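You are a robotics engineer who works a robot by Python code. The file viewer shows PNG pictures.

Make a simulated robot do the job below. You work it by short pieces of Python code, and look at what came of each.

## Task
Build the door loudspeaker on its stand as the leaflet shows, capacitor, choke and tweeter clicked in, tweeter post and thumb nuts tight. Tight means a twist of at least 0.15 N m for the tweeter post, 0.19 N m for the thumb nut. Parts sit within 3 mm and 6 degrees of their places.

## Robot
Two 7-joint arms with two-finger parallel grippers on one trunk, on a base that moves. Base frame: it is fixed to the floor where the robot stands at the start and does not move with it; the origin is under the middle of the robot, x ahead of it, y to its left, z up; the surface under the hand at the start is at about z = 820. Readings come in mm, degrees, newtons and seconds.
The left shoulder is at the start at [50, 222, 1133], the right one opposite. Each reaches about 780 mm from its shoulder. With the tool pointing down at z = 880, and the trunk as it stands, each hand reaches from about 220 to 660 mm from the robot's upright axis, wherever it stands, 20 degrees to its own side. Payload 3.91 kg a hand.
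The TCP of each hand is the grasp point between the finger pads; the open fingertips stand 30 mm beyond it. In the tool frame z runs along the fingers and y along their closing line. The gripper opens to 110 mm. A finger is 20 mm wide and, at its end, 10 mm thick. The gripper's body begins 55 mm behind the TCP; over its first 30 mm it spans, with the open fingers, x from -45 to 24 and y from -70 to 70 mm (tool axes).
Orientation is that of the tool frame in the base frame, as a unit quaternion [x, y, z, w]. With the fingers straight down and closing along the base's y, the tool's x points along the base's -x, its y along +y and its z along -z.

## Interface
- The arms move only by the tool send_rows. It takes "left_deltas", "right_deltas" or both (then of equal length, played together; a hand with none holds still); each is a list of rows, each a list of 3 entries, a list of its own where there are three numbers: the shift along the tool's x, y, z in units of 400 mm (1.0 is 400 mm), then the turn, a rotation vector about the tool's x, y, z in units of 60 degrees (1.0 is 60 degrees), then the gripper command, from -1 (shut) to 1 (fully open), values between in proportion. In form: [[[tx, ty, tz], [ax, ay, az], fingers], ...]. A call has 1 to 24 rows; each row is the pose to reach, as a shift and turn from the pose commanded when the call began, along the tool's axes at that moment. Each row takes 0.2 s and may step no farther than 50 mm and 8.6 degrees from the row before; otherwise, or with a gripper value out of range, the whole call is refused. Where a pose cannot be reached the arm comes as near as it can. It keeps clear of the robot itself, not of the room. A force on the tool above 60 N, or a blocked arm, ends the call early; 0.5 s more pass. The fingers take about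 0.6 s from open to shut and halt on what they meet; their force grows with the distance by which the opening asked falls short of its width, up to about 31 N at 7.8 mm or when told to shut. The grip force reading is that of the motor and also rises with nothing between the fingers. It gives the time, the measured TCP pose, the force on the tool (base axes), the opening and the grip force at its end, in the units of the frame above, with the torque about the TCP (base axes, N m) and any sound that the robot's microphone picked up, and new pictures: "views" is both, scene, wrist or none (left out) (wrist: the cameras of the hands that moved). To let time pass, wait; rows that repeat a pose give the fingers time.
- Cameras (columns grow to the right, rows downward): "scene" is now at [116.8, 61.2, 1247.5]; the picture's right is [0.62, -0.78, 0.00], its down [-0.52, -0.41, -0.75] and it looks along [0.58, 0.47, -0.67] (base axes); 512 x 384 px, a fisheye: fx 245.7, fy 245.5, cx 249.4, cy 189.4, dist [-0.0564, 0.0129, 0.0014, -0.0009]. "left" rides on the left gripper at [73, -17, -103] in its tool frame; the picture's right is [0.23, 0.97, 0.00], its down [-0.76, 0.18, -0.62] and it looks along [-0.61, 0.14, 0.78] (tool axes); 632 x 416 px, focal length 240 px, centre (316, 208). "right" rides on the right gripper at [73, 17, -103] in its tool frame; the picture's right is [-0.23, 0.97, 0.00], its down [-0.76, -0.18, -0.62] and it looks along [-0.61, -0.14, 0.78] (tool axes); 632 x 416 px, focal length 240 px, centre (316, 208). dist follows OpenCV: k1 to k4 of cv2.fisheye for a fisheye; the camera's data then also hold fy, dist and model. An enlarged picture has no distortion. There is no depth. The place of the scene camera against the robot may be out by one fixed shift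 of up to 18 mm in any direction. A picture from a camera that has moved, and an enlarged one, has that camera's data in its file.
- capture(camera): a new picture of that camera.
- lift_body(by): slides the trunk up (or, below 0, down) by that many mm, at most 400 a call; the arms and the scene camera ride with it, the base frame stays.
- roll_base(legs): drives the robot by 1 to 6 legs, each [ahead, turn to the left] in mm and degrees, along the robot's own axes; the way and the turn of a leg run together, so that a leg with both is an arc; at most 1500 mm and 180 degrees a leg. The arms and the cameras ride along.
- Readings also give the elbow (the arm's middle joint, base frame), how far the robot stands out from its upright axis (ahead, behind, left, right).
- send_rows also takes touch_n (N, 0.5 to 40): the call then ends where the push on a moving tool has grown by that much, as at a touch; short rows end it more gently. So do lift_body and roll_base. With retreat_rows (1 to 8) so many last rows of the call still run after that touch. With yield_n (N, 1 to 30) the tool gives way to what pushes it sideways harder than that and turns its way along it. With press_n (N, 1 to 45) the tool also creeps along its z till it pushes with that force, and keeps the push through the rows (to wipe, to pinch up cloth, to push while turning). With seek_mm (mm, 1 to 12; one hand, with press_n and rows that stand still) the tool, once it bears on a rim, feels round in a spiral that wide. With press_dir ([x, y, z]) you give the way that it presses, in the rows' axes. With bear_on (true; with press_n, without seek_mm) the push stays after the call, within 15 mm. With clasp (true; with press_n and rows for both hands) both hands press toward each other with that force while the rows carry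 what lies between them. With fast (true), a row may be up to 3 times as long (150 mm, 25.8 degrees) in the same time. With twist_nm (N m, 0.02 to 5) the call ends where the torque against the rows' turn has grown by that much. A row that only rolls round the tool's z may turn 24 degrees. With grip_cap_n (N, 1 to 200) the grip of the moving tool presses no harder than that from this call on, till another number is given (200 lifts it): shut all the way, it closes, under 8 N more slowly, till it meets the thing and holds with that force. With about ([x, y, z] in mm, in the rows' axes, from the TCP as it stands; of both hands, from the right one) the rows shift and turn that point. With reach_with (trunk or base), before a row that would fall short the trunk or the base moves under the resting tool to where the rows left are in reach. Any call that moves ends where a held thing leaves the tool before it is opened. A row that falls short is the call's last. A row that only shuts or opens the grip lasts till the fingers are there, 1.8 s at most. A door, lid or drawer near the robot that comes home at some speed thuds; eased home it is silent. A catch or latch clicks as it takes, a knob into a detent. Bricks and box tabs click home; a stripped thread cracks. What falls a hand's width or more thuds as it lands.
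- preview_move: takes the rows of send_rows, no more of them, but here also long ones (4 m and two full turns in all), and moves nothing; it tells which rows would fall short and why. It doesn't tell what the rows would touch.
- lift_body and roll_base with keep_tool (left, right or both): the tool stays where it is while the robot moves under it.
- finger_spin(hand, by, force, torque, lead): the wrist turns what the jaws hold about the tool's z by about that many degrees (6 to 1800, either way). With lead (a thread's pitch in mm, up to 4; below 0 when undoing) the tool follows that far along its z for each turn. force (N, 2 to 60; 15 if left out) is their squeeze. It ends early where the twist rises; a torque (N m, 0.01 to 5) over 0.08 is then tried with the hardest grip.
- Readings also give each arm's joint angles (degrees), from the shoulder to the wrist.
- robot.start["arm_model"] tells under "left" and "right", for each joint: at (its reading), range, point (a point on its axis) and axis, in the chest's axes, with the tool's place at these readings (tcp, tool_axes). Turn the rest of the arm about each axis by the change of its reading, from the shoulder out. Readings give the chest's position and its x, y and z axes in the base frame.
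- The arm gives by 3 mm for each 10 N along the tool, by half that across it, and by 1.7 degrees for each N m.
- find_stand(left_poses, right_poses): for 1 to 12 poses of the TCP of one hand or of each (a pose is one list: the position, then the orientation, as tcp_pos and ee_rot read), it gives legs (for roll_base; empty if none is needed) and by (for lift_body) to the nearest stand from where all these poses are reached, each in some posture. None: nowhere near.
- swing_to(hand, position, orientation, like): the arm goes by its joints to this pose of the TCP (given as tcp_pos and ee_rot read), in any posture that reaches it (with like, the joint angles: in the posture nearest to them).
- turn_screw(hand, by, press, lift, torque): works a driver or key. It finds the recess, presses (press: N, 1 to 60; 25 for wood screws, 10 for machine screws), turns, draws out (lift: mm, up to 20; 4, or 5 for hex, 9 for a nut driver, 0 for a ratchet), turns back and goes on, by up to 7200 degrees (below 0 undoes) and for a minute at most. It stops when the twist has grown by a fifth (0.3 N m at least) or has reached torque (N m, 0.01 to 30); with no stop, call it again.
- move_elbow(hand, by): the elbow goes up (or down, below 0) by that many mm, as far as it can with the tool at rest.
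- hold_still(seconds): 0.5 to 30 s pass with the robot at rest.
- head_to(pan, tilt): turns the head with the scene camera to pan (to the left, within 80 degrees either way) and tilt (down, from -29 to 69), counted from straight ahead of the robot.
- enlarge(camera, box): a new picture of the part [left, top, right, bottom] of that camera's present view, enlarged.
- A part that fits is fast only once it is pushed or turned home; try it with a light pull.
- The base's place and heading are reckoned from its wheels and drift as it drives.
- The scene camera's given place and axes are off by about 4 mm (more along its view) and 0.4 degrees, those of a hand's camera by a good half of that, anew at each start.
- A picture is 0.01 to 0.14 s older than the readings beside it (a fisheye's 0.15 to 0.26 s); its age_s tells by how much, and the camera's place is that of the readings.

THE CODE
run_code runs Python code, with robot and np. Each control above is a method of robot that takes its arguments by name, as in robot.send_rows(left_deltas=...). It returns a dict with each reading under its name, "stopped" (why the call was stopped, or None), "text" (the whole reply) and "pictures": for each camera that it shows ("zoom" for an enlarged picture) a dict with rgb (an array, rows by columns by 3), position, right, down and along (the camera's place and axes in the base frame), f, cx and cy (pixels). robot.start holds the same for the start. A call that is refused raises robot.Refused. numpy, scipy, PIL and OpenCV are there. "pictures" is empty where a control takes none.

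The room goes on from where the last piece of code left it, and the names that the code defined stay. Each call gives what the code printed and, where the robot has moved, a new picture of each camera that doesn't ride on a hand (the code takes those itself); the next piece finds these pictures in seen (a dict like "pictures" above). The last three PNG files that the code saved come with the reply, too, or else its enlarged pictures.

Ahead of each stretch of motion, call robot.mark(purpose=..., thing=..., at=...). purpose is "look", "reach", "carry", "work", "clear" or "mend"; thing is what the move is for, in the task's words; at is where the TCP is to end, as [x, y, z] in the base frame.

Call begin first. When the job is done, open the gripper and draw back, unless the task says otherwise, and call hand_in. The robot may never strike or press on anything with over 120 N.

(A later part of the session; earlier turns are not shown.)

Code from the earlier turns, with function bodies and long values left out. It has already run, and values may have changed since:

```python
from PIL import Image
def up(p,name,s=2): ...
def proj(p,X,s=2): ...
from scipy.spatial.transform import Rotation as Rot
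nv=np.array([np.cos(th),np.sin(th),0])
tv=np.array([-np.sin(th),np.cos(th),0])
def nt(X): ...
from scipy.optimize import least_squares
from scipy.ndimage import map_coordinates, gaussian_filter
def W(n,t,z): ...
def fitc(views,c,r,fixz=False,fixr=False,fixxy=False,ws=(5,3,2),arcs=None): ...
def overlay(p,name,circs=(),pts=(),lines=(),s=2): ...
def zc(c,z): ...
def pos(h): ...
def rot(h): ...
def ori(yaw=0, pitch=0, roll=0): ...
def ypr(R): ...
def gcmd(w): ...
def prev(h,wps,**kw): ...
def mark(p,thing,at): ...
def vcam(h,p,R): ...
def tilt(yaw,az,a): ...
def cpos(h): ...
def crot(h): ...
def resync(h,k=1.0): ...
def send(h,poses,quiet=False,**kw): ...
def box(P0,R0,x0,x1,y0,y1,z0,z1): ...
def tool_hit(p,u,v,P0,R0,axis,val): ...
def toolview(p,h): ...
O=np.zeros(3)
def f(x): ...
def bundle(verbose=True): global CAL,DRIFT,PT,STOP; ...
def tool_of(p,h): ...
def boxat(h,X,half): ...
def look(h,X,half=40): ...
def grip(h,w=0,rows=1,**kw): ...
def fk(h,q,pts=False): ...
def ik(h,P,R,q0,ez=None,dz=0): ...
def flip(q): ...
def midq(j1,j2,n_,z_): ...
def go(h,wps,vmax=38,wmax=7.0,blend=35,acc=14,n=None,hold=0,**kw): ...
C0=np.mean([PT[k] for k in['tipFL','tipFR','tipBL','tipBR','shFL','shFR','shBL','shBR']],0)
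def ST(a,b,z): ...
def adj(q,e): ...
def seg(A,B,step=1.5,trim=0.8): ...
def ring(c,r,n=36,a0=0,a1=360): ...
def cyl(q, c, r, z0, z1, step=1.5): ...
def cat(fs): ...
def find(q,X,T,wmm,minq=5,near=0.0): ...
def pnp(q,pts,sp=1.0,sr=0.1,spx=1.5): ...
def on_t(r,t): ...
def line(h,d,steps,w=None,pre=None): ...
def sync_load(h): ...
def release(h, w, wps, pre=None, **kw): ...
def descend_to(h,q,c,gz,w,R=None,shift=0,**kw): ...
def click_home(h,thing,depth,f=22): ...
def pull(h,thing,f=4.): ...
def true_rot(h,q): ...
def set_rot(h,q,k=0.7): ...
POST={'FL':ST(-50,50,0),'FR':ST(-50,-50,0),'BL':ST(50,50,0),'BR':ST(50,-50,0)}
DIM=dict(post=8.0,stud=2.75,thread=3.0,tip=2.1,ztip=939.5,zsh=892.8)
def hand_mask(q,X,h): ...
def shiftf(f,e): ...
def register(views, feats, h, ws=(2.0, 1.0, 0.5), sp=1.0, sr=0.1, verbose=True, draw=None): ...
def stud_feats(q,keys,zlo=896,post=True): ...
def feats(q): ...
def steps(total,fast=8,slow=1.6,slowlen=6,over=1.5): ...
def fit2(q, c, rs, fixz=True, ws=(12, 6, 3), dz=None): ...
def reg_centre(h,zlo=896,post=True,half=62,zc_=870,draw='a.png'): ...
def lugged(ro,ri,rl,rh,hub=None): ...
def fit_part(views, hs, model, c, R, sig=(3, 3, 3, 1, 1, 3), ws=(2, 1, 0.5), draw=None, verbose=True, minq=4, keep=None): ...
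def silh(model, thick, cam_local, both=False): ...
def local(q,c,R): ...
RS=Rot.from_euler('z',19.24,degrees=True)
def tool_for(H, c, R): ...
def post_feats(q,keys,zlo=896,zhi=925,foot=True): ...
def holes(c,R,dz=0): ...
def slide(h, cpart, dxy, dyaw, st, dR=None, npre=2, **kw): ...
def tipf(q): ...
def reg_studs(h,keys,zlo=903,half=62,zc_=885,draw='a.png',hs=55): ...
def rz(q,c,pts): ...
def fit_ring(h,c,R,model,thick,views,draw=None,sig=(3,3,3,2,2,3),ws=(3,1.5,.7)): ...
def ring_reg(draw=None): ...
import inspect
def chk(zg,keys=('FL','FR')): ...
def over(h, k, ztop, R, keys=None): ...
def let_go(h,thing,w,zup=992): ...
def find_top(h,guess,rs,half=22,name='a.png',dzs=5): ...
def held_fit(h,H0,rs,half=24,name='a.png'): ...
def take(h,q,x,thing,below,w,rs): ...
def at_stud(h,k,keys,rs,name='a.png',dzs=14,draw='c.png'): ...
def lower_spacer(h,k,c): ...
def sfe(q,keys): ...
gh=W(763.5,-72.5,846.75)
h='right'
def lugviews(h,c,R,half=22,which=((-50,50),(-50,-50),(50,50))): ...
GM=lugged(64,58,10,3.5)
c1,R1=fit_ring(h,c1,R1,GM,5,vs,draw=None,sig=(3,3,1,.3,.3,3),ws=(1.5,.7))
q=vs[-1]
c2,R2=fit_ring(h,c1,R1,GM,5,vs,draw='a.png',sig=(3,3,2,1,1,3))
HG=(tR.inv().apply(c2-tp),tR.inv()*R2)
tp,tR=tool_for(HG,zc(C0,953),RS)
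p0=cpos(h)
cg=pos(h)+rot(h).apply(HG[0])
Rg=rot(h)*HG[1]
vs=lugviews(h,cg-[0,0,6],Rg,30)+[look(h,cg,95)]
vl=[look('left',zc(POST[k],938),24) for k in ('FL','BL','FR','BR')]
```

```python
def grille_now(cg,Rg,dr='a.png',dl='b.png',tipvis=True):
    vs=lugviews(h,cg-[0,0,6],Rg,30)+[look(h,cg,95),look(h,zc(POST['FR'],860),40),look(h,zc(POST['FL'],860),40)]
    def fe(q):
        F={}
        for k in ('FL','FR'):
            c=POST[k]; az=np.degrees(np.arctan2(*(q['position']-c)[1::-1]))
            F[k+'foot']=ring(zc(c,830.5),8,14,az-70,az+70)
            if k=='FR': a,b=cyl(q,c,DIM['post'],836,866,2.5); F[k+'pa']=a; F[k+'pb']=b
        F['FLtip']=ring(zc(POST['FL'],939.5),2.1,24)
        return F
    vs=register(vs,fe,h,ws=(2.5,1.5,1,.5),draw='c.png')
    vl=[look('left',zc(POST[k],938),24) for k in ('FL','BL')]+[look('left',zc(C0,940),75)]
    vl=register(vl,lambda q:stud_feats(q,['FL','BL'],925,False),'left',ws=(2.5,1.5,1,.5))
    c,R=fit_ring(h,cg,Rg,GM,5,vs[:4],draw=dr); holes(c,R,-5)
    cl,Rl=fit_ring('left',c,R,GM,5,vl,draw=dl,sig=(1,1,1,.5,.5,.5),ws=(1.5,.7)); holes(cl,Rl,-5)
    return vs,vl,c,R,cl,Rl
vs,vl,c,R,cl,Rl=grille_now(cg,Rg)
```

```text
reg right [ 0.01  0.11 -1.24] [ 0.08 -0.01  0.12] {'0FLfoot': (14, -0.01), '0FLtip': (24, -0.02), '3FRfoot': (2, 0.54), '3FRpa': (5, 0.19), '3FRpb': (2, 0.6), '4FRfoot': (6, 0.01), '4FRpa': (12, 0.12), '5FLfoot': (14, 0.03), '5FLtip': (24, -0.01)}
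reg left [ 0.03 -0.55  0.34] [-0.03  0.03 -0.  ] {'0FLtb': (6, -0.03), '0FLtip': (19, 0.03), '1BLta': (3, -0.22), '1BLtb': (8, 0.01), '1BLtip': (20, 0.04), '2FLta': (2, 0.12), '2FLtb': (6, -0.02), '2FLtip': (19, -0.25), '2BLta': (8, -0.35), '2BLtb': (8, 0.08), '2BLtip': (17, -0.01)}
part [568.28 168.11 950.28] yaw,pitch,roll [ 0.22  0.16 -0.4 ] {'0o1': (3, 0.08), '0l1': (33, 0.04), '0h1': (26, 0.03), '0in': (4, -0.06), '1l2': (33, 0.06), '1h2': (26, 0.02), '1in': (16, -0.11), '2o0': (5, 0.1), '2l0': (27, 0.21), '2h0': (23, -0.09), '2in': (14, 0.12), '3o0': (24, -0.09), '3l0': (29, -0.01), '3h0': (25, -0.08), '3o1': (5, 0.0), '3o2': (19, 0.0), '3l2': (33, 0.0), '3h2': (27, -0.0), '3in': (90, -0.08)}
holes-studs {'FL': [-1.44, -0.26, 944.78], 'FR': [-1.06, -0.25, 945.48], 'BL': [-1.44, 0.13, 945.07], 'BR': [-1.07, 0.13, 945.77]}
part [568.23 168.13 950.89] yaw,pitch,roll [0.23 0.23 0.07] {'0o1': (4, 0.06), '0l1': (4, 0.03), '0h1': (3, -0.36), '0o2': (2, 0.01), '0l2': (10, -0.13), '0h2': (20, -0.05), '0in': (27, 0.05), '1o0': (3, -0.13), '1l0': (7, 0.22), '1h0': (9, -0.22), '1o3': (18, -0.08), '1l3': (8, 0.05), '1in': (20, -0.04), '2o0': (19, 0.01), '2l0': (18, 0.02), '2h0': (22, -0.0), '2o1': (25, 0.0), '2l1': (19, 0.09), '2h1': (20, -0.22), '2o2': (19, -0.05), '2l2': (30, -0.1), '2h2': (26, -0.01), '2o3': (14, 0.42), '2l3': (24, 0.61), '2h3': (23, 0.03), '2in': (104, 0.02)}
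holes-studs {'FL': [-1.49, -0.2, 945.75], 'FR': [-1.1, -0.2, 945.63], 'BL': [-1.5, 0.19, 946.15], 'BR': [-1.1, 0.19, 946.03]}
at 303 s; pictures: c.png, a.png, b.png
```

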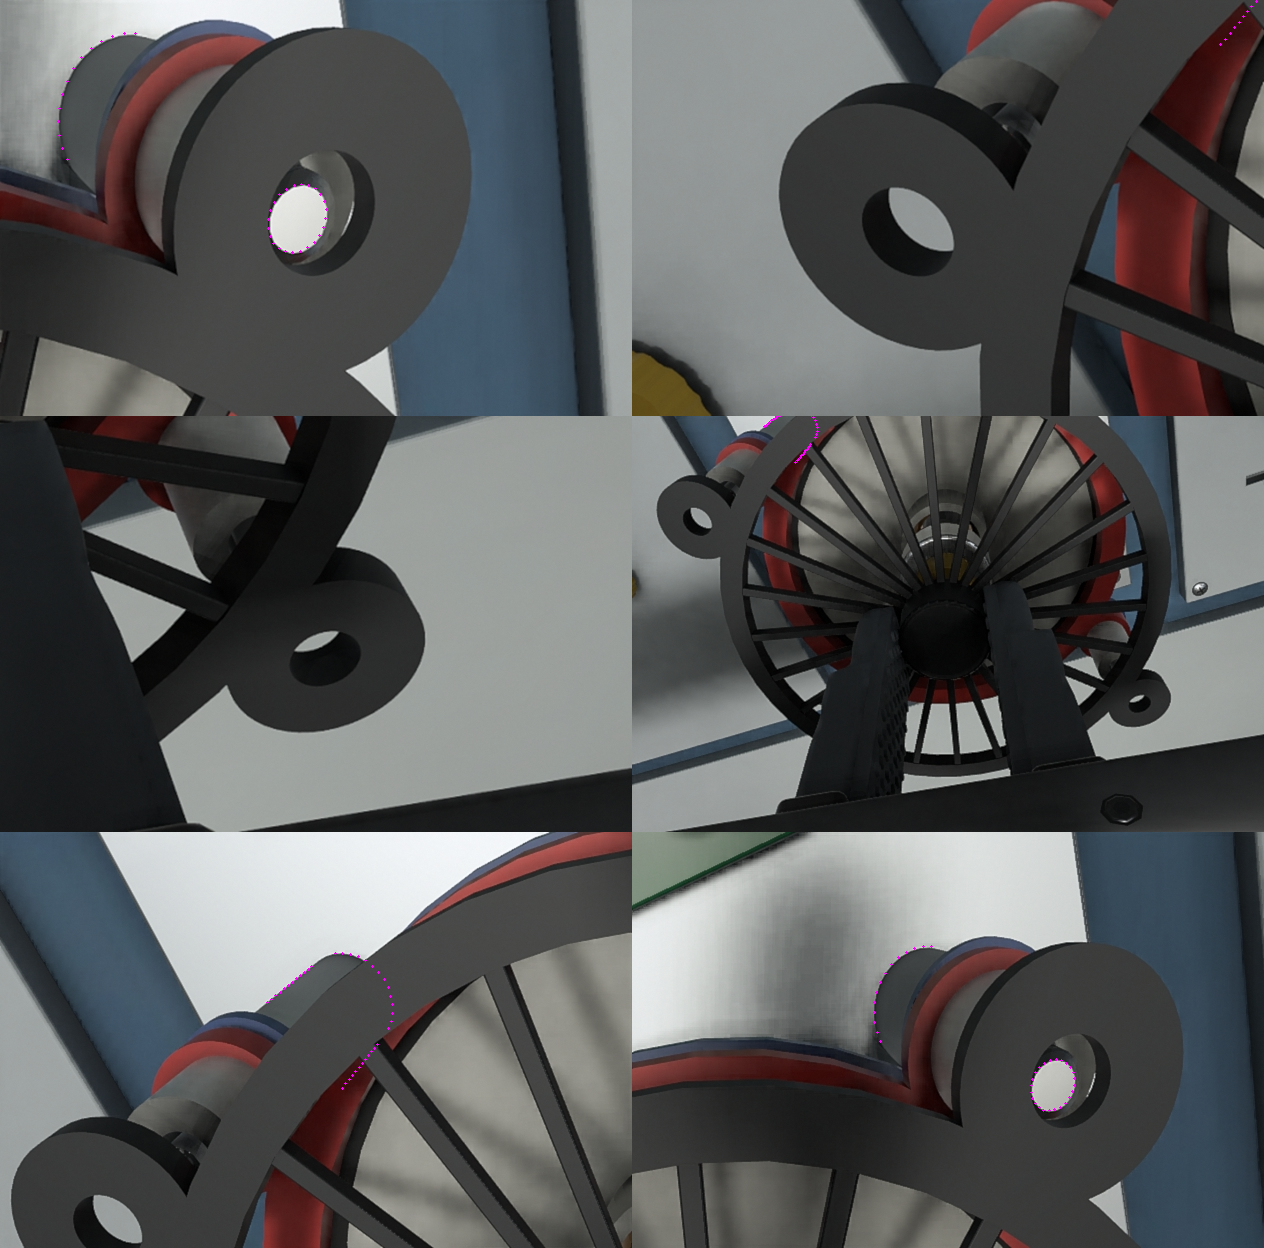

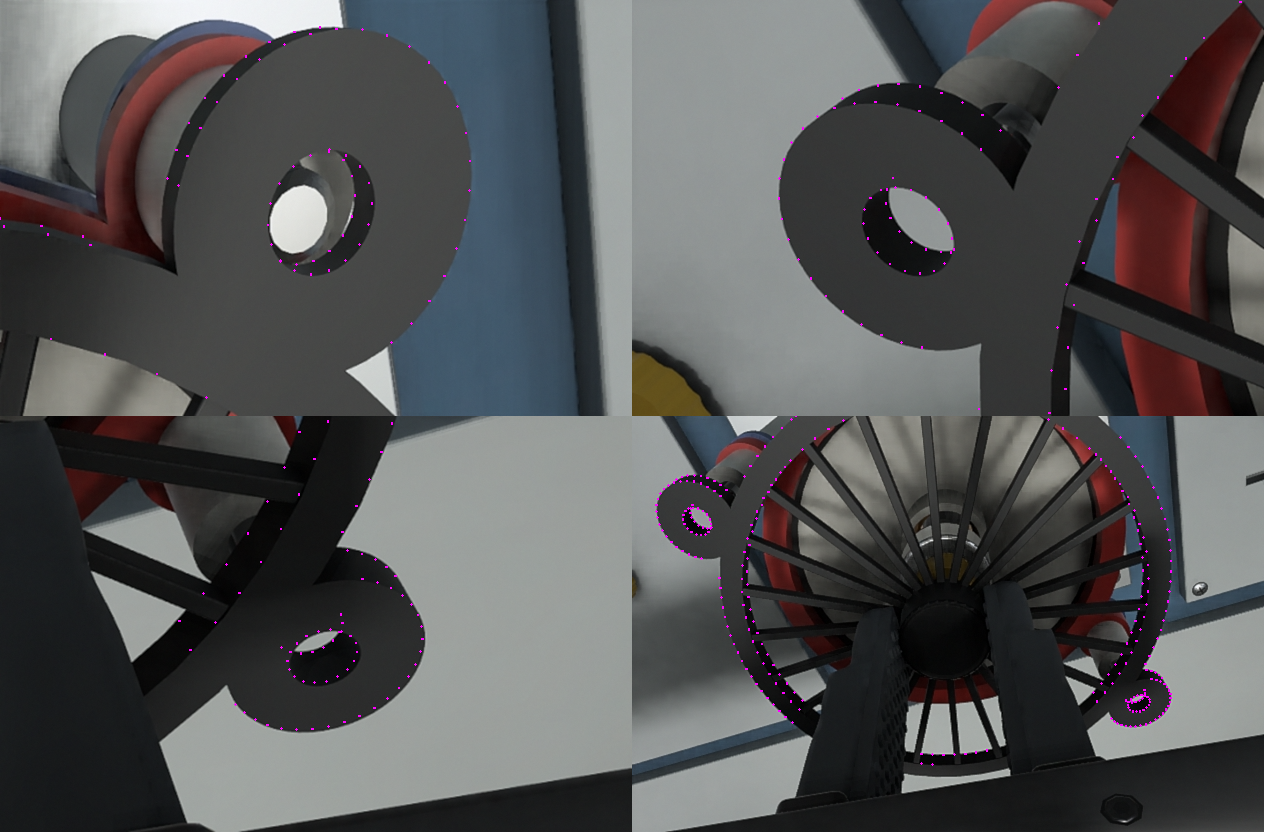

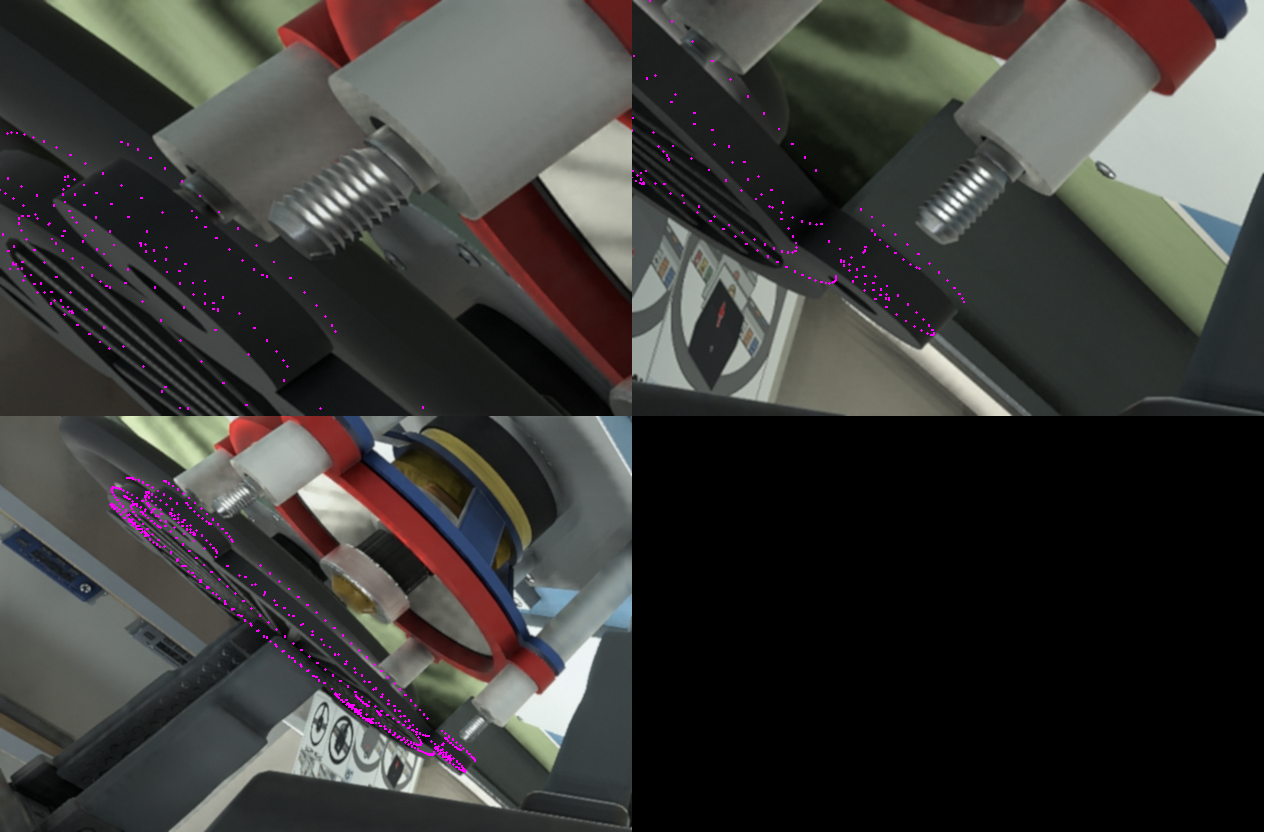

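```python
def left_grille(cg,Rg,draw='b.png'):
    vl=[look('left',zc(POST[k],cg[2]-8),24) for k in ('FL','BL')]+[look('left',zc(C0,cg[2]-8),75)]
    vl=register(vl,lambda q:stud_feats(q,['FL','BL'],925,False),'left',ws=(2.5,1.5,1,.5))
    M={}
    cam=local(vl[0],cg,Rg)
    for i,(a,b) in ((0,(50,50)),(1,(-50,50))):
        c_=np.array([a,b,0.]); az=np.degrees(np.arctan2(cam[1]-b,cam[0]-a))
        M[f'h{i}']=ring(c_,3.5,24); M[f'l{i}']=ring(c_,10,24,az-80,az+80); M[f'b{i}']=ring(c_-[0,0,5],10,24,az-80,az+80)
        for s_ in (1,-1):
            u=np.radians(az+s_*np.degrees(np.arccos(10/np.hypot(cam[0]-a,cam[1]-b))))
            X=c_+np.array([[10*np.cos(u),10*np.sin(u),-z] for z in np.linspace(0.7,4.3,8)])
            if np.hypot(*X[0,:2])>65: M[f's{i}{s_}']=(X,np.tile([0,0,1.],(8,1)))
    M['o']=ring(O,64,30,60,120); M['ob']=ring([0,0,-5],64,30,60,120); M['in']=ring(O,58,60)
    best=None
    return vl,M,fit_part(vl,['left']*3,M,cg,Rg,sig=(2,1,3,.5,.5,.3),ws=(2,1.2,.7,.4),draw=draw,minq=2)
vl,M,(cl,Rl)=left_grille(c+[0,0,2],R); holes(cl,Rl,-5)
```

```text
reg left [-0.63  0.58  0.5 ] [-0.02  0.02 -0.01] {'0FLta': (4, -0.33), '0FLtb': (5, 0.09), '0FLtip': (19, 0.05), '1BLta': (5, -0.1), '1BLtb': (8, 0.07), '1BLtip': (20, 0.06), '2FLta': (4, -0.11), '2FLtb': (7, 0.03), '2FLtip': (20, -0.07), '2BLta': (7, -0.65), '2BLtb': (8, 0.21), '2BLtip': (18, 0.05)}
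part [568.4  167.73 953.1 ] yaw,pitch,roll [ 0.22  0.39 -0.98] {'0h1': (23, 0.05), '0l1': (2, 0.17), '0b1': (24, 0.05), '0s11': (8, -0.04), '0in': (14, -0.0), '1h0': (24, -0.03), '1b0': (21, 0.06), '1s0-1': (7, 0.2), '1ob': (11, 0.02), '1in': (16, 0.15), '2h0': (24, 0.14), '2l0': (21, -0.62), '2b0': (23, 0.01), '2s0-1': (7, 0.42), '2h1': (24, 0.06), '2l1': (24, -0.6), '2b1': (24, -0.01), '2s11': (8, -0.06), '2o': (30, -0.69), '2ob': (29, -0.08), '2in': (59, 0.01)}
holes-studs {'FL': [-1.29, -0.69, 946.91], 'FR': [-0.92, -0.68, 948.62], 'BL': [-1.3, -0.31, 947.59], 'BR': [-0.93, -0.3, 949.3]}
at 303 s; pictures: b.png
```

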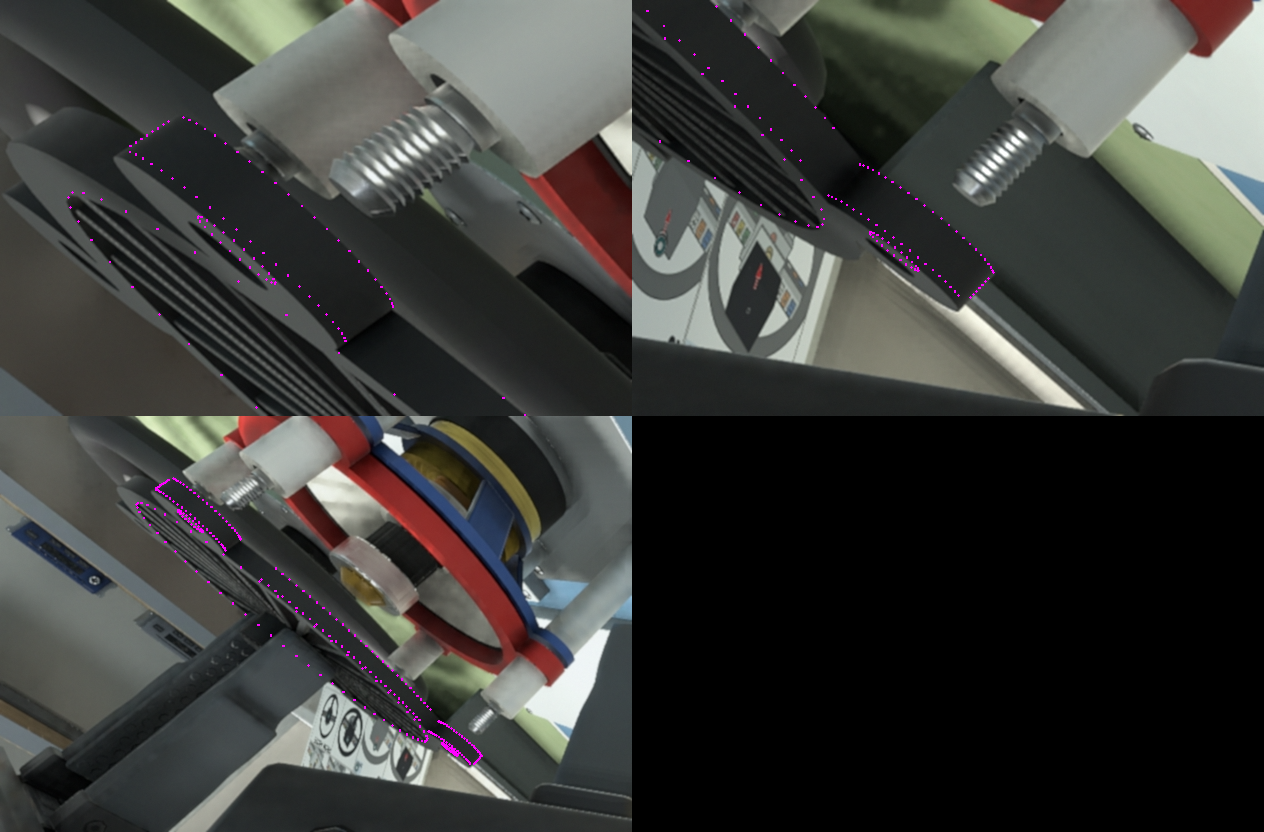

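```python
src=inspect.getsource(left_grille).replace("[0,0,5]","[0,0,6]").replace("[0,0,-5]","[0,0,-6]").replace("0.7,4.3","0.7,5.3")
exec(src)
vl,M,(cl,Rl)=left_grille(cl+[0,0,0.5],R); holes(cl,Rl,-6)
c,R=fit_ring(h,c,R,GM,6,vs[:4],draw='a.png'); holes(c,R,-6)
tp,tR=vs[3]['tool']; print(nt(tp),tR.inv().apply(c-tp))
```

```text
reg left [-0.54  0.4   0.49] [-0.03  0.02 -0.01] {'0FLta': (2, -0.36), '0FLtb': (6, 0.02), '0FLtip': (20, 0.03), '1BLta': (4, -0.14), '1BLtb': (8, 0.12), '1BLtip': (20, 0.03), '2FLta': (4, -0.59), '2FLtb': (7, -0.12), '2FLtip': (19, -0.01), '2BLta': (6, -0.79), '2BLtb': (7, 0.22), '2BLtip': (18, -0.33)}
part [568.63 167.   953.39] yaw,pitch,roll [ 0.33  0.39 -0.42] {'0h1': (24, 0.0), '0l1': (24, 0.01), '0b1': (24, -0.01), '0s11': (8, 0.04), '0ob': (2, -0.05), '0in': (20, -0.02), '1h0': (23, -0.02), '1l0': (19, -0.01), '1b0': (21, -0.01), '1s0-1': (6, -0.04), '1o': (13, 0.02), '1ob': (10, -0.01), '1in': (20, -0.01), '2h0': (23, 0.19), '2l0': (19, 0.18), '2b0': (23, -0.0), '2s0-1': (6, 0.22), '2h1': (24, 0.03), '2l1': (24, 0.07), '2b1': (23, -0.07), '2s11': (8, -0.04), '2o': (30, 0.14), '2ob': (30, -0.08), '2in': (58, -0.08)}
holes-studs {'FL': [-1.16, -1.47, 946.68], 'FR': [-0.6, -1.47, 947.42], 'BL': [-1.16, -0.9, 947.37], 'BR': [-0.6, -0.9, 948.1]}
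part [568.32 168.14 950.48] yaw,pitch,roll [ 0.21  0.33 -0.54] {'0o1': (3, 0.03), '0l1': (32, 0.01), '0h1': (26, 0.07), '0in': (3, -0.04), '1l2': (33, -0.02), '1h2': (25, 0.09), '1in': (16, -0.06), '2o0': (5, -0.0), '2l0': (27, 0.06), '2h0': (23, 0.11), '2in': (14, 0.06), '3o0': (24, -0.13), '3l0': (29, -0.16), '3h0': (24, -0.04), '3o1': (5, 0.06), '3o2': (19, -0.07), '3l2': (32, 0.0), '3h2': (27, 0.07), '3in': (90, 0.0)}
holes-studs {'FL': [-1.38, -0.24, 943.73], 'FR': [-1.01, -0.23, 944.67], 'BL': [-1.38, 0.13, 944.3], 'BR': [-1.02, 0.14, 945.24]}
[568.41 168.53 981.61] [ 0.31  0.02 31.13]
at 303 s; pictures: b.png, a.png
```

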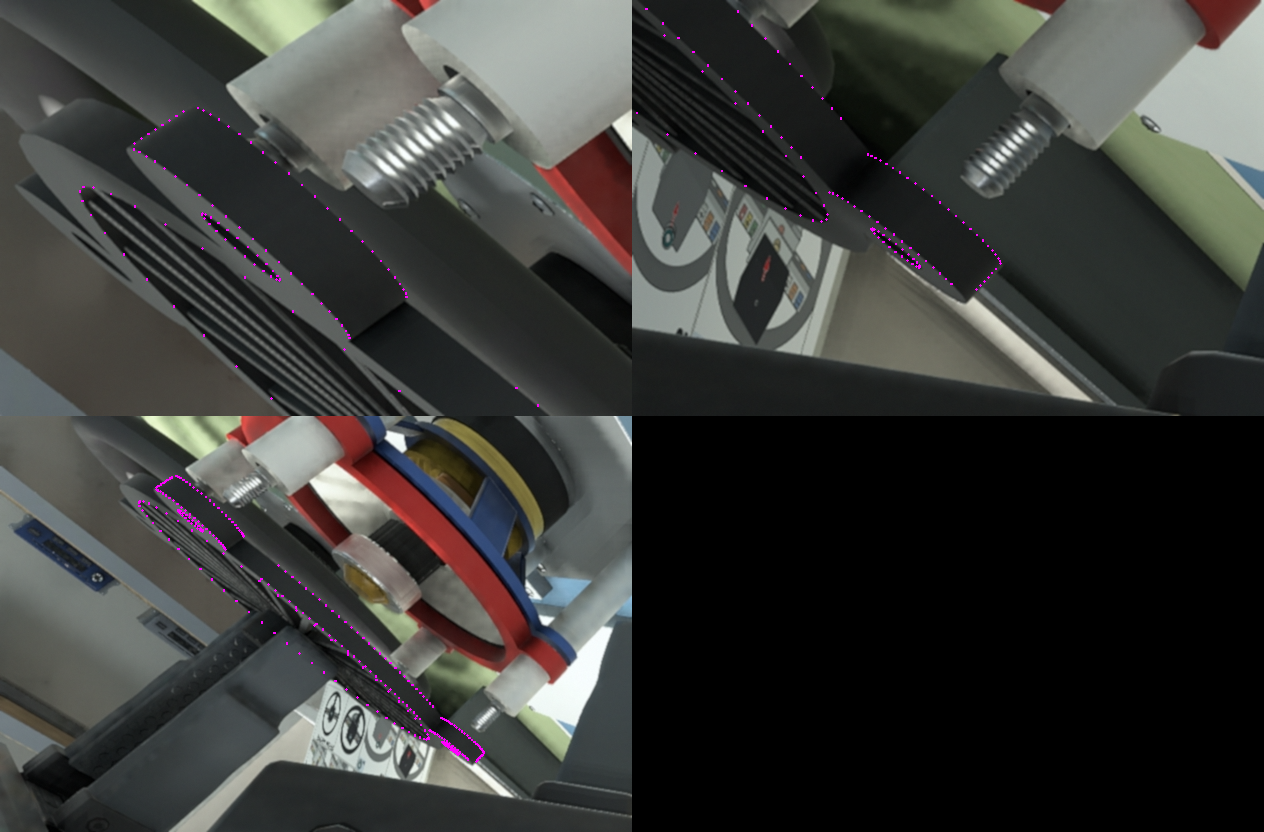

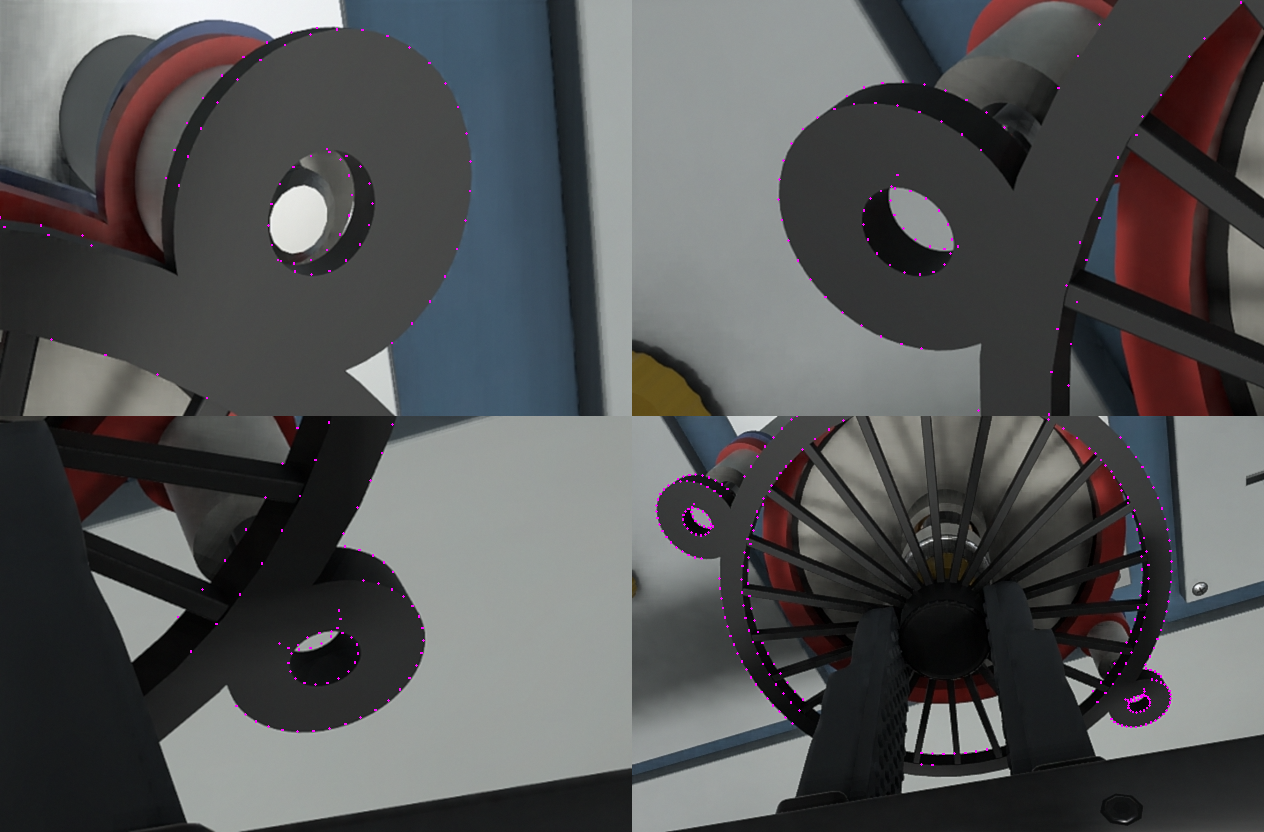

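```python
def joint(groups,c,R,ws=(2,1.2,.7,.4),sig=(3,3,3,1,1,1),draw=None):
    # groups: (hand, views, world feats(q), part model)
    B=np.array([nv,tv,[0,0,1]]).T; x=np.zeros(6+6*len(groups)); sig=np.array(sig,float)
    def pose(e): return c+B@e[:3],Rot.from_rotvec(np.radians(B@e[3:6]))*R
    for w in ws:
        cc,RR=pose(x); M_=[]
        for g,(hh,views,fe,model) in enumerate(groups):
            for i,q in enumerate(views):
                qa=adj(q,x[6+6*g:12+6*g]); qa['_g']=q.setdefault('_g',gaussian_filter(np.asarray(q['rgb'],float),(1.0,1.0,0)))
                for name,(X,T) in fe(qa).items():
                    ok,E,N,sc=find(qa,X,T,w,near=0.3); ok&=hand_mask(qa,X,hh)
                    if ok.sum()>1: M_.append((g,i,False,X[ok],E[ok],N[ok],sc[ok]))
                for name,(X,T) in model.items():
                    Xw=cc+RR.apply(X); ok,E,N,sc=find(qa,Xw,RR.apply(T),w,minq=3,near=0.3); ok&=hand_mask(qa,Xw,hh)
                    if ok.sum()>1: M_.append((g,i,True,X[ok],E[ok],N[ok],sc[ok]))
        def res(x):
            cc,RR=pose(x); qs={(g,i):adj(q,x[6+6*g:12+6*g]) for g,G in enumerate(groups) for i,q in enumerate(G[1])}
            o=[((proj(qs[g,i],cc+RR.apply(X) if part else X,1)-E)*N).sum(1)/sc for g,i,part,X,E,N,sc in M_]
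            return np.r_[np.concatenate(o)/0.15,x[:6]/sig*3,x[6:]/np.tile([1.5,1.5,1.5,.1,.1,.1],len(groups))*3]
        def rho(z):
            n_=len(z)-len(x); r_=np.vstack([np.log1p(z),1/(1+z),-1/(1+z)**2]); r_[0,n_:]=z[n_:]; r_[1,n_:]=1; r_[2,n_:]=0; return r_
        x=least_squares(res,x,loss=rho).x
    cc,RR=pose(x); print('joint',nt(cc),ypr(RR*Rot.from_quat([0,1,0,0])),x[6:].round(2))
    return cc,RR
def feR(q):
    F={}
    for k in ('FL','FR'):
        c_=POST[k]; az=np.degrees(np.arctan2(*(q['position']-c_)[1::-1]))
        F[k+'foot']=ring(zc(c_,830.5),8,14,az-70,az+70)
    F['FLtip']=ring(zc(POST['FL'],939.5),2.1,24)
    return F
feL=lambda q:stud_feats(q,['FL','BL'],925,False)
# start the right views from the side view's height
ray_=(vs[0]['position']-zc(POST['FL'],939.5)); ray_=ray_/ray_[2]*2.8
vs2=[dict(q,position=q['position']+ray_) for q in vs]
cj,Rj=joint([(h,[vs2[0],vs2[1],vs2[2],vs2[4]],feR,silh(GM,6,local(vs[0],c,R),True)),('left',vl[:2],feL,M)],c+ray_,R)
holes(cj,Rj,-6)
```

```text
joint [568.04 167.8  953.55] [ 0.25  0.36 -0.43] [ 0.14 -0.01  0.16  0.05  0.    0.02 -0.6   0.51  0.09 -0.02  0.01 -0.02]
holes-studs {'FL': [-1.69, -0.61, 946.86], 'FR': [-1.25, -0.61, 947.61], 'BL': [-1.69, -0.17, 947.49], 'BR': [-1.26, -0.16, 948.24]}
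at 303 s; pictures: none, as the robot has not moved
```

```python
mark('carry','grille',zc(C0,963.5))
d=zc(C0,0)-zc(cj,0); dR=Rot.from_rotvec((RS*Rj.inv()).as_rotvec()*0.85)
r=slide(h,crot(h).apply(HG[0]),d*0.9,0,[1.5,3.5,4.8],dR=dR,touch_n=4)
def grille_meas(cg,Rg):
    vs=lugviews(h,cg-[0,0,5],Rg,30)+[look(h,zc(POST['FR'],860),40)]
    vl,M,(cl,Rl)=left_grille(cg,Rg)
    # bring the right views to the side view's height first
    c_,R_=fit_ring(h,cl,Rl,GM,6,vs[:3],draw='a.png')
    vs=[dict(q,position=q['position']+(cl-c_)) for q in vs]
    cj,Rj=joint([(h,vs,feR,silh(GM,6,local(vs[0],cl,R_),True)),('left',vl[:2],feL,M)],cl,R_)
    holes(cj,Rj,-6); return cj,Rj
cj,Rj=grille_meas(zc(C0,cj[2]-4.8),RS)
```

```text
right t=304.2 ntz [570.95 167.82 978.2 ] ypr [-6.9  -0.15 -0.33] F [-0.43  0.89 -0.8 ] T [0.05 0.02 0.03] w 24.7 gf 30.7 J [87.2, 10.5, -82.1, 97.6, -91.6, 98.0, -85.9]
   >> None | right joints allow a turn about the tool's z of: [260.0, -80.0]
   meas-cmd [-0.37 -0.6  -1.31] [ 0.32  0.01 -0.29]
reg left [-0.66  0.76 -1.48] [ 0.06  0.03 -0.01] {'0FLta': (3, -0.38), '0FLtb': (6, 0.12), '0FLtip': (20, -0.21), '1BLta': (4, -0.33), '1BLtb': (7, 0.09), '1BLtip': (20, -0.17), '2FLta': (6, -0.37), '2FLtb': (7, -0.02), '2FLtip': (20, -0.18), '2BLta': (6, -0.24), '2BLtb': (8, 0.19), '2BLtip': (20, -0.19)}
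part [569.71 168.38 948.52] yaw,pitch,roll [-0.09  0.18  0.22] {'0h1': (20, -0.03), '0l1': (17, 0.08), '0s11': (7, -0.03), '0s1-1': (7, 0.01), '0in': (14, -0.0), '1h0': (18, 0.16), '1l0': (17, -0.04), '1b0': (2, -0.17), '1s0-1': (6, -0.06), '1o': (12, -0.05), '1in': (16, -0.08), '2h0': (23, 0.16), '2l0': (18, 0.12), '2b0': (3, -0.36), '2s0-1': (7, 0.36), '2h1': (24, 0.28), '2l1': (23, -0.06), '2b1': (3, 0.61), '2s11': (8, 0.04), '2s1-1': (8, -0.0), '2o': (27, 0.66), '2in': (51, -0.14)}
part [570.44 167.21 947.46] yaw,pitch,roll [ 0.12 -0.19 -0.19] {'0o1': (4, 0.0), '0l1': (33, 0.01), '0h1': (26, 0.09), '0in': (3, -0.1), '1l2': (33, -0.0), '1h2': (25, 0.07), '1in': (15, -0.05), '2o0': (4, -0.09), '2l0': (28, -0.01), '2h0': (22, 0.06), '2in': (12, -0.04)}
joint [569.75 167.78 947.85] [ 0.08 -0.16 -0.21] [ 0.2  -0.64 -0.72  0.04 -0.02 -0.02 -0.3   0.15  0.    0.   -0.01  0.  ]
holes-studs {'FL': [0.12, -0.45, 941.8], 'FR': [0.26, -0.45, 942.17], 'BL': [0.12, -0.31, 941.53], 'BR': [0.26, -0.31, 941.9]}
at 304 s; pictures: scene, b.png, a.png
```

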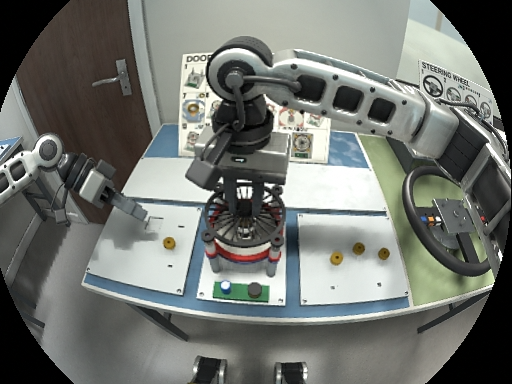

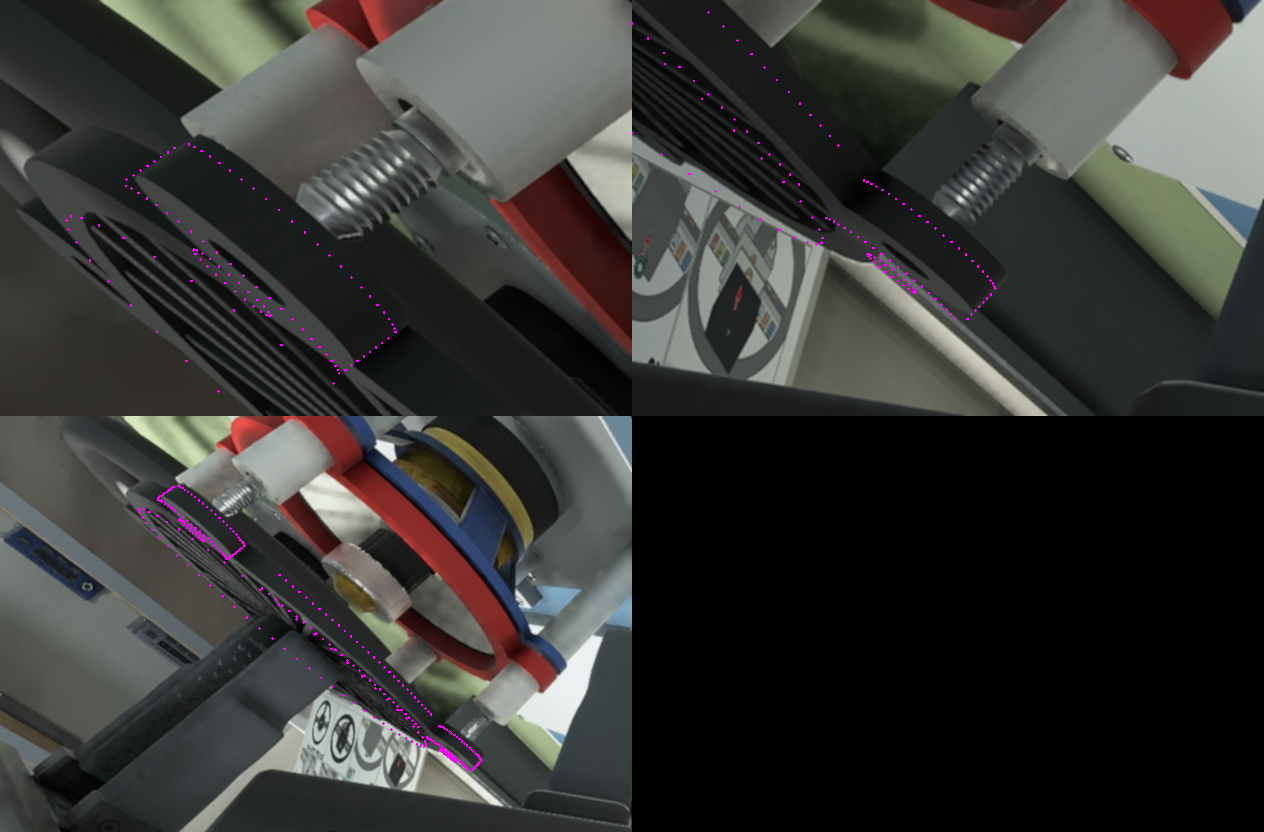

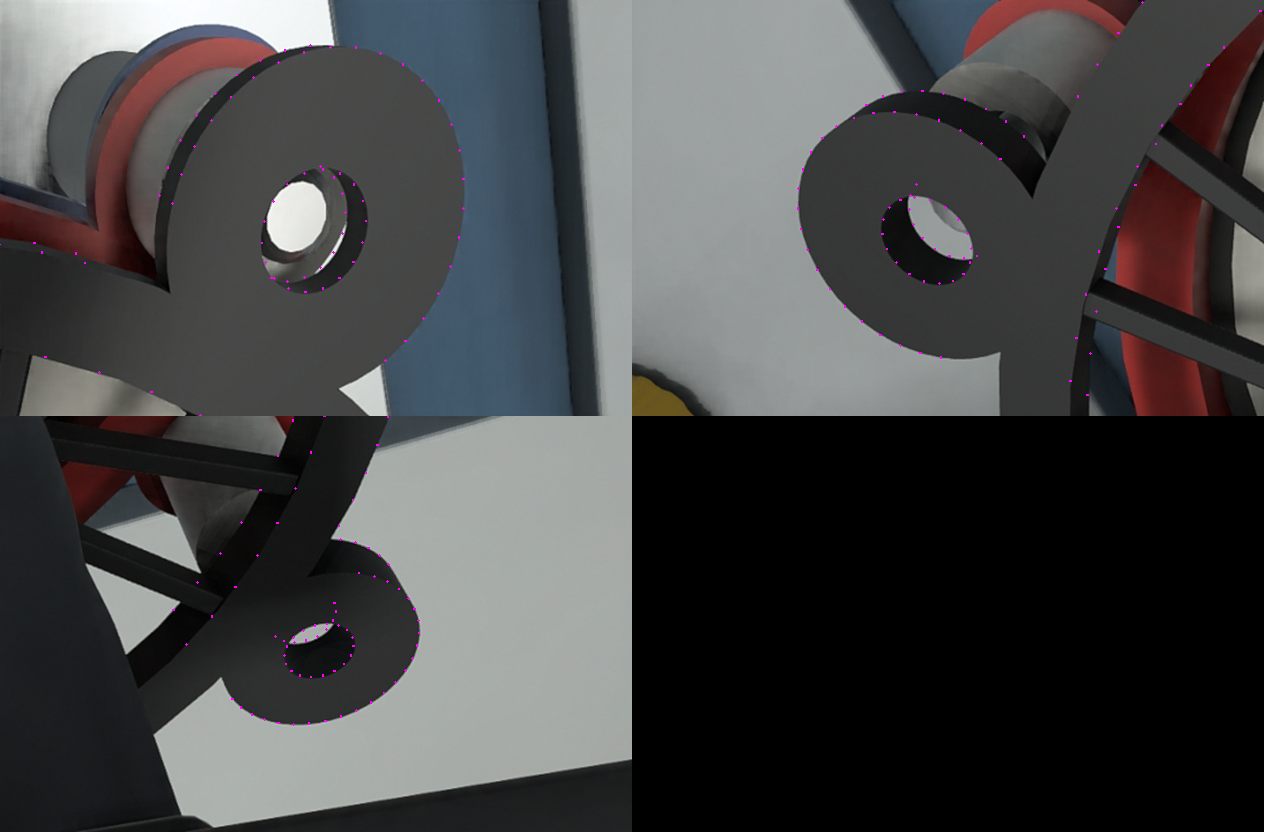

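```python
mark('carry','grille',zc(C0,963.5))
r=slide(h,crot(h).apply(HG[0]),W(-0.2,0.25,0)-W(0,0,0),0,[1,2,3,4,5.5,7,8.5,10,11.5,12.7,13.8,14.8,15.6],touch_n=3)
cg=pos(h)+rot(h).apply(HG[0]); print(nt(cg))
vs=lugviews(h,cg,RS,26)+[look(h,cg,95)]
def feT(q):
    F={}
    for k in ('FL','FR','BL'): F[k+'tip']=ring(zc(POST[k],939.5),2.1,24)
    return F
vs=register(vs,feT,h,ws=(2,1.2,.7,.5))
c,R=fit_ring(h,cg,RS,GM,6,vs,draw='a.png'); holes(c,R,-6)
vl=[look('left',zc(POST[k],930),24) for k in ('FL','BL')]+[look('left',zc(C0,930),75),look('left',zc(POST['BR'],930),24)]
Image.fromarray(np.vstack([np.hstack([vl[0]['rgb'],vl[1]['rgb']]),np.hstack([vl[2]['rgb'],vl[3]['rgb']])]).astype('uint8')).save('b.png')
```

```text
right t=307.6 ntz [571.73 168.82 964.2 ] ypr [-6.9  -0.04 -0.34] F [-0.   -0.32  0.1 ] T [-0.05 -0.02 -0.02] w 24.7 gf 31.5 J [86.0, 10.6, -83.4, 97.8, -93.1, 96.7, -85.9]
   >> stopped in row 13 (right hand): the force on the tool changed by as much as was asked; the commanded pose now lies on the row's line, as far along as the tool got | right joints allow a turn about the tool's z of: [260.0, -80.0] / stopped in row 13 (right hand): the force on the tool changed by as much as was asked; the commanded pose now lies on the row's line, as far along as the tool got
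   meas-cmd [0.61 0.15 0.29] [ 0.32  0.12 -0.3 ]
[571.36 168.67 932.89]
reg right [-0.37 -0.34 -0.11] [-0.01 -0.01  0.07] {'0FLtip': (24, -0.01), '1FRtip': (24, -0.01), '2BLtip': (23, -0.02), '3FRtip': (24, -0.0), '3BLtip': (24, 0.12)}
part [570.09 168.16 932.35] yaw,pitch,roll [ 0.19 -0.17 -0.05] {'0l1': (24, 0.02), '0h1': (22, 0.01), '0in': (2, -0.04), '1l2': (31, 0.0), '1h2': (18, 0.07), '1in': (15, -0.07), '2o0': (2, 0.06), '2l0': (27, 0.06), '2h0': (16, 0.0), '2in': (10, 0.07), '3o0': (24, -0.07), '3l0': (29, -0.09), '3h0': (18, -0.4), '3o1': (6, 0.07), '3o2': (19, -0.08), '3l2': (32, 0.01), '3h2': (21, -0.13), '3in': (89, 0.0)}
holes-studs {'FL': [0.36, -0.15, 926.46], 'FR': [0.69, -0.15, 926.54], 'BL': [0.36, 0.18, 926.17], 'BR': [0.69, 0.18, 926.25]}
at 308 s; pictures: scene, a.png, b.png
```

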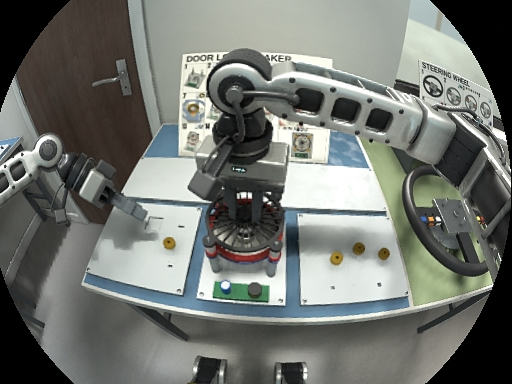

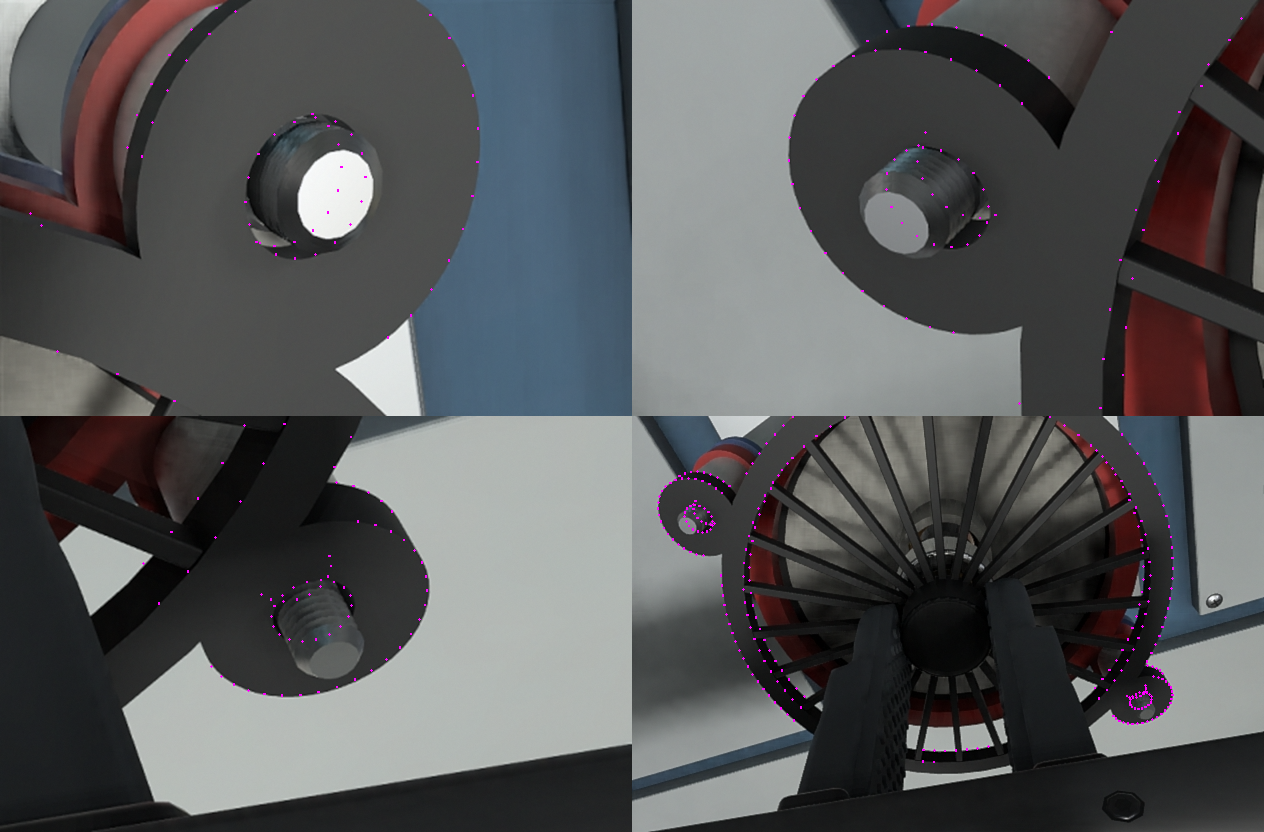

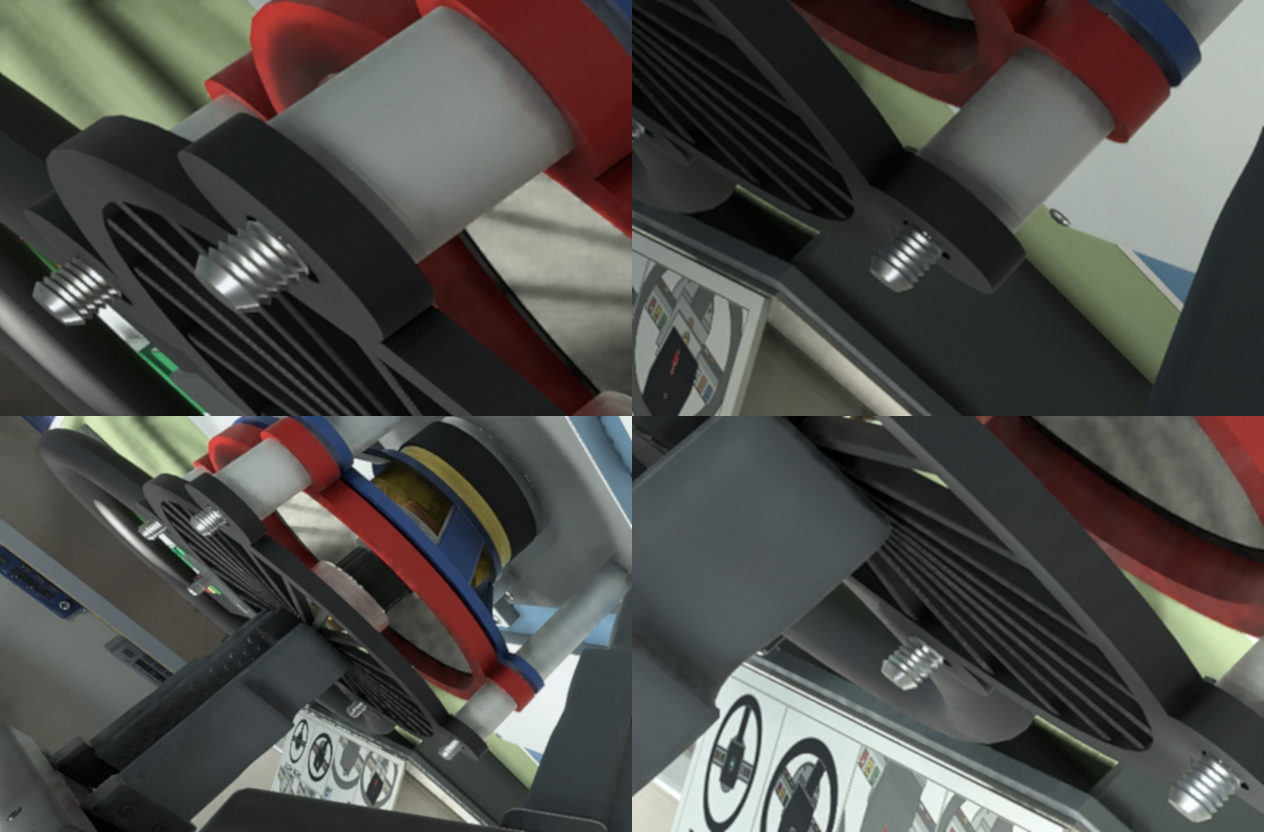

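```python
GC,GRr=c.copy(),R
let_go(h,'grille',36)
nu=W(549.2,-7.3,845.2)
mark('reach','thumb nut',zc(nu,895))
p0=cpos(h)
r=go(h,[(zc(p0,995),crot(h),36),(W(550,20,985),ori(0),38),(zc(nu,895),ori(0),38)],blend=22)
q=look(h,nu-[0,0,4],26); up(q,'b.png')
x,rr,e,n_=fitc([q],nu,3.05,fixz=True,ws=(30,15,6,3)); print(nt(x),rr,e,n_)
x2,r2,e,n_=fitc([q],x,12.3,fixz=True,ws=(10,6,4)); print(nt(x2),r2,e,n_)
overlay(q,'a.png',circs=[(x,rr),(x2,r2),(zc(x,831.2),12.3)],s=2); print(nt(q['tool'][0]))
```

```text
right t=310.7 ntz [548.13  -7.8  895.4 ] ypr [-0.07  0.19 -0.26] F [0.07 0.19 0.  ] T [ 0.01 -0.   -0.01] w 37.5 gf 0.1 J [75.0, 46.0, -85.1, 121.8, -102.1, 90.6, -104.3]
   >> None | right joints allow a turn about the tool's z of: [280.0, -70.0]
   meas-cmd [-1.07 -0.5   0.4 ] [-0.07  0.19 -0.26]
[550.18  -7.65 845.2 ] 3.2555177336964927 0.025292721364307713 42
[550.13  -7.65 845.2 ] 12.353955423591522 0.11651539153719348 69
[547.7   -7.69 895.7 ]
at 311 s; pictures: scene, b.png, a.png
```

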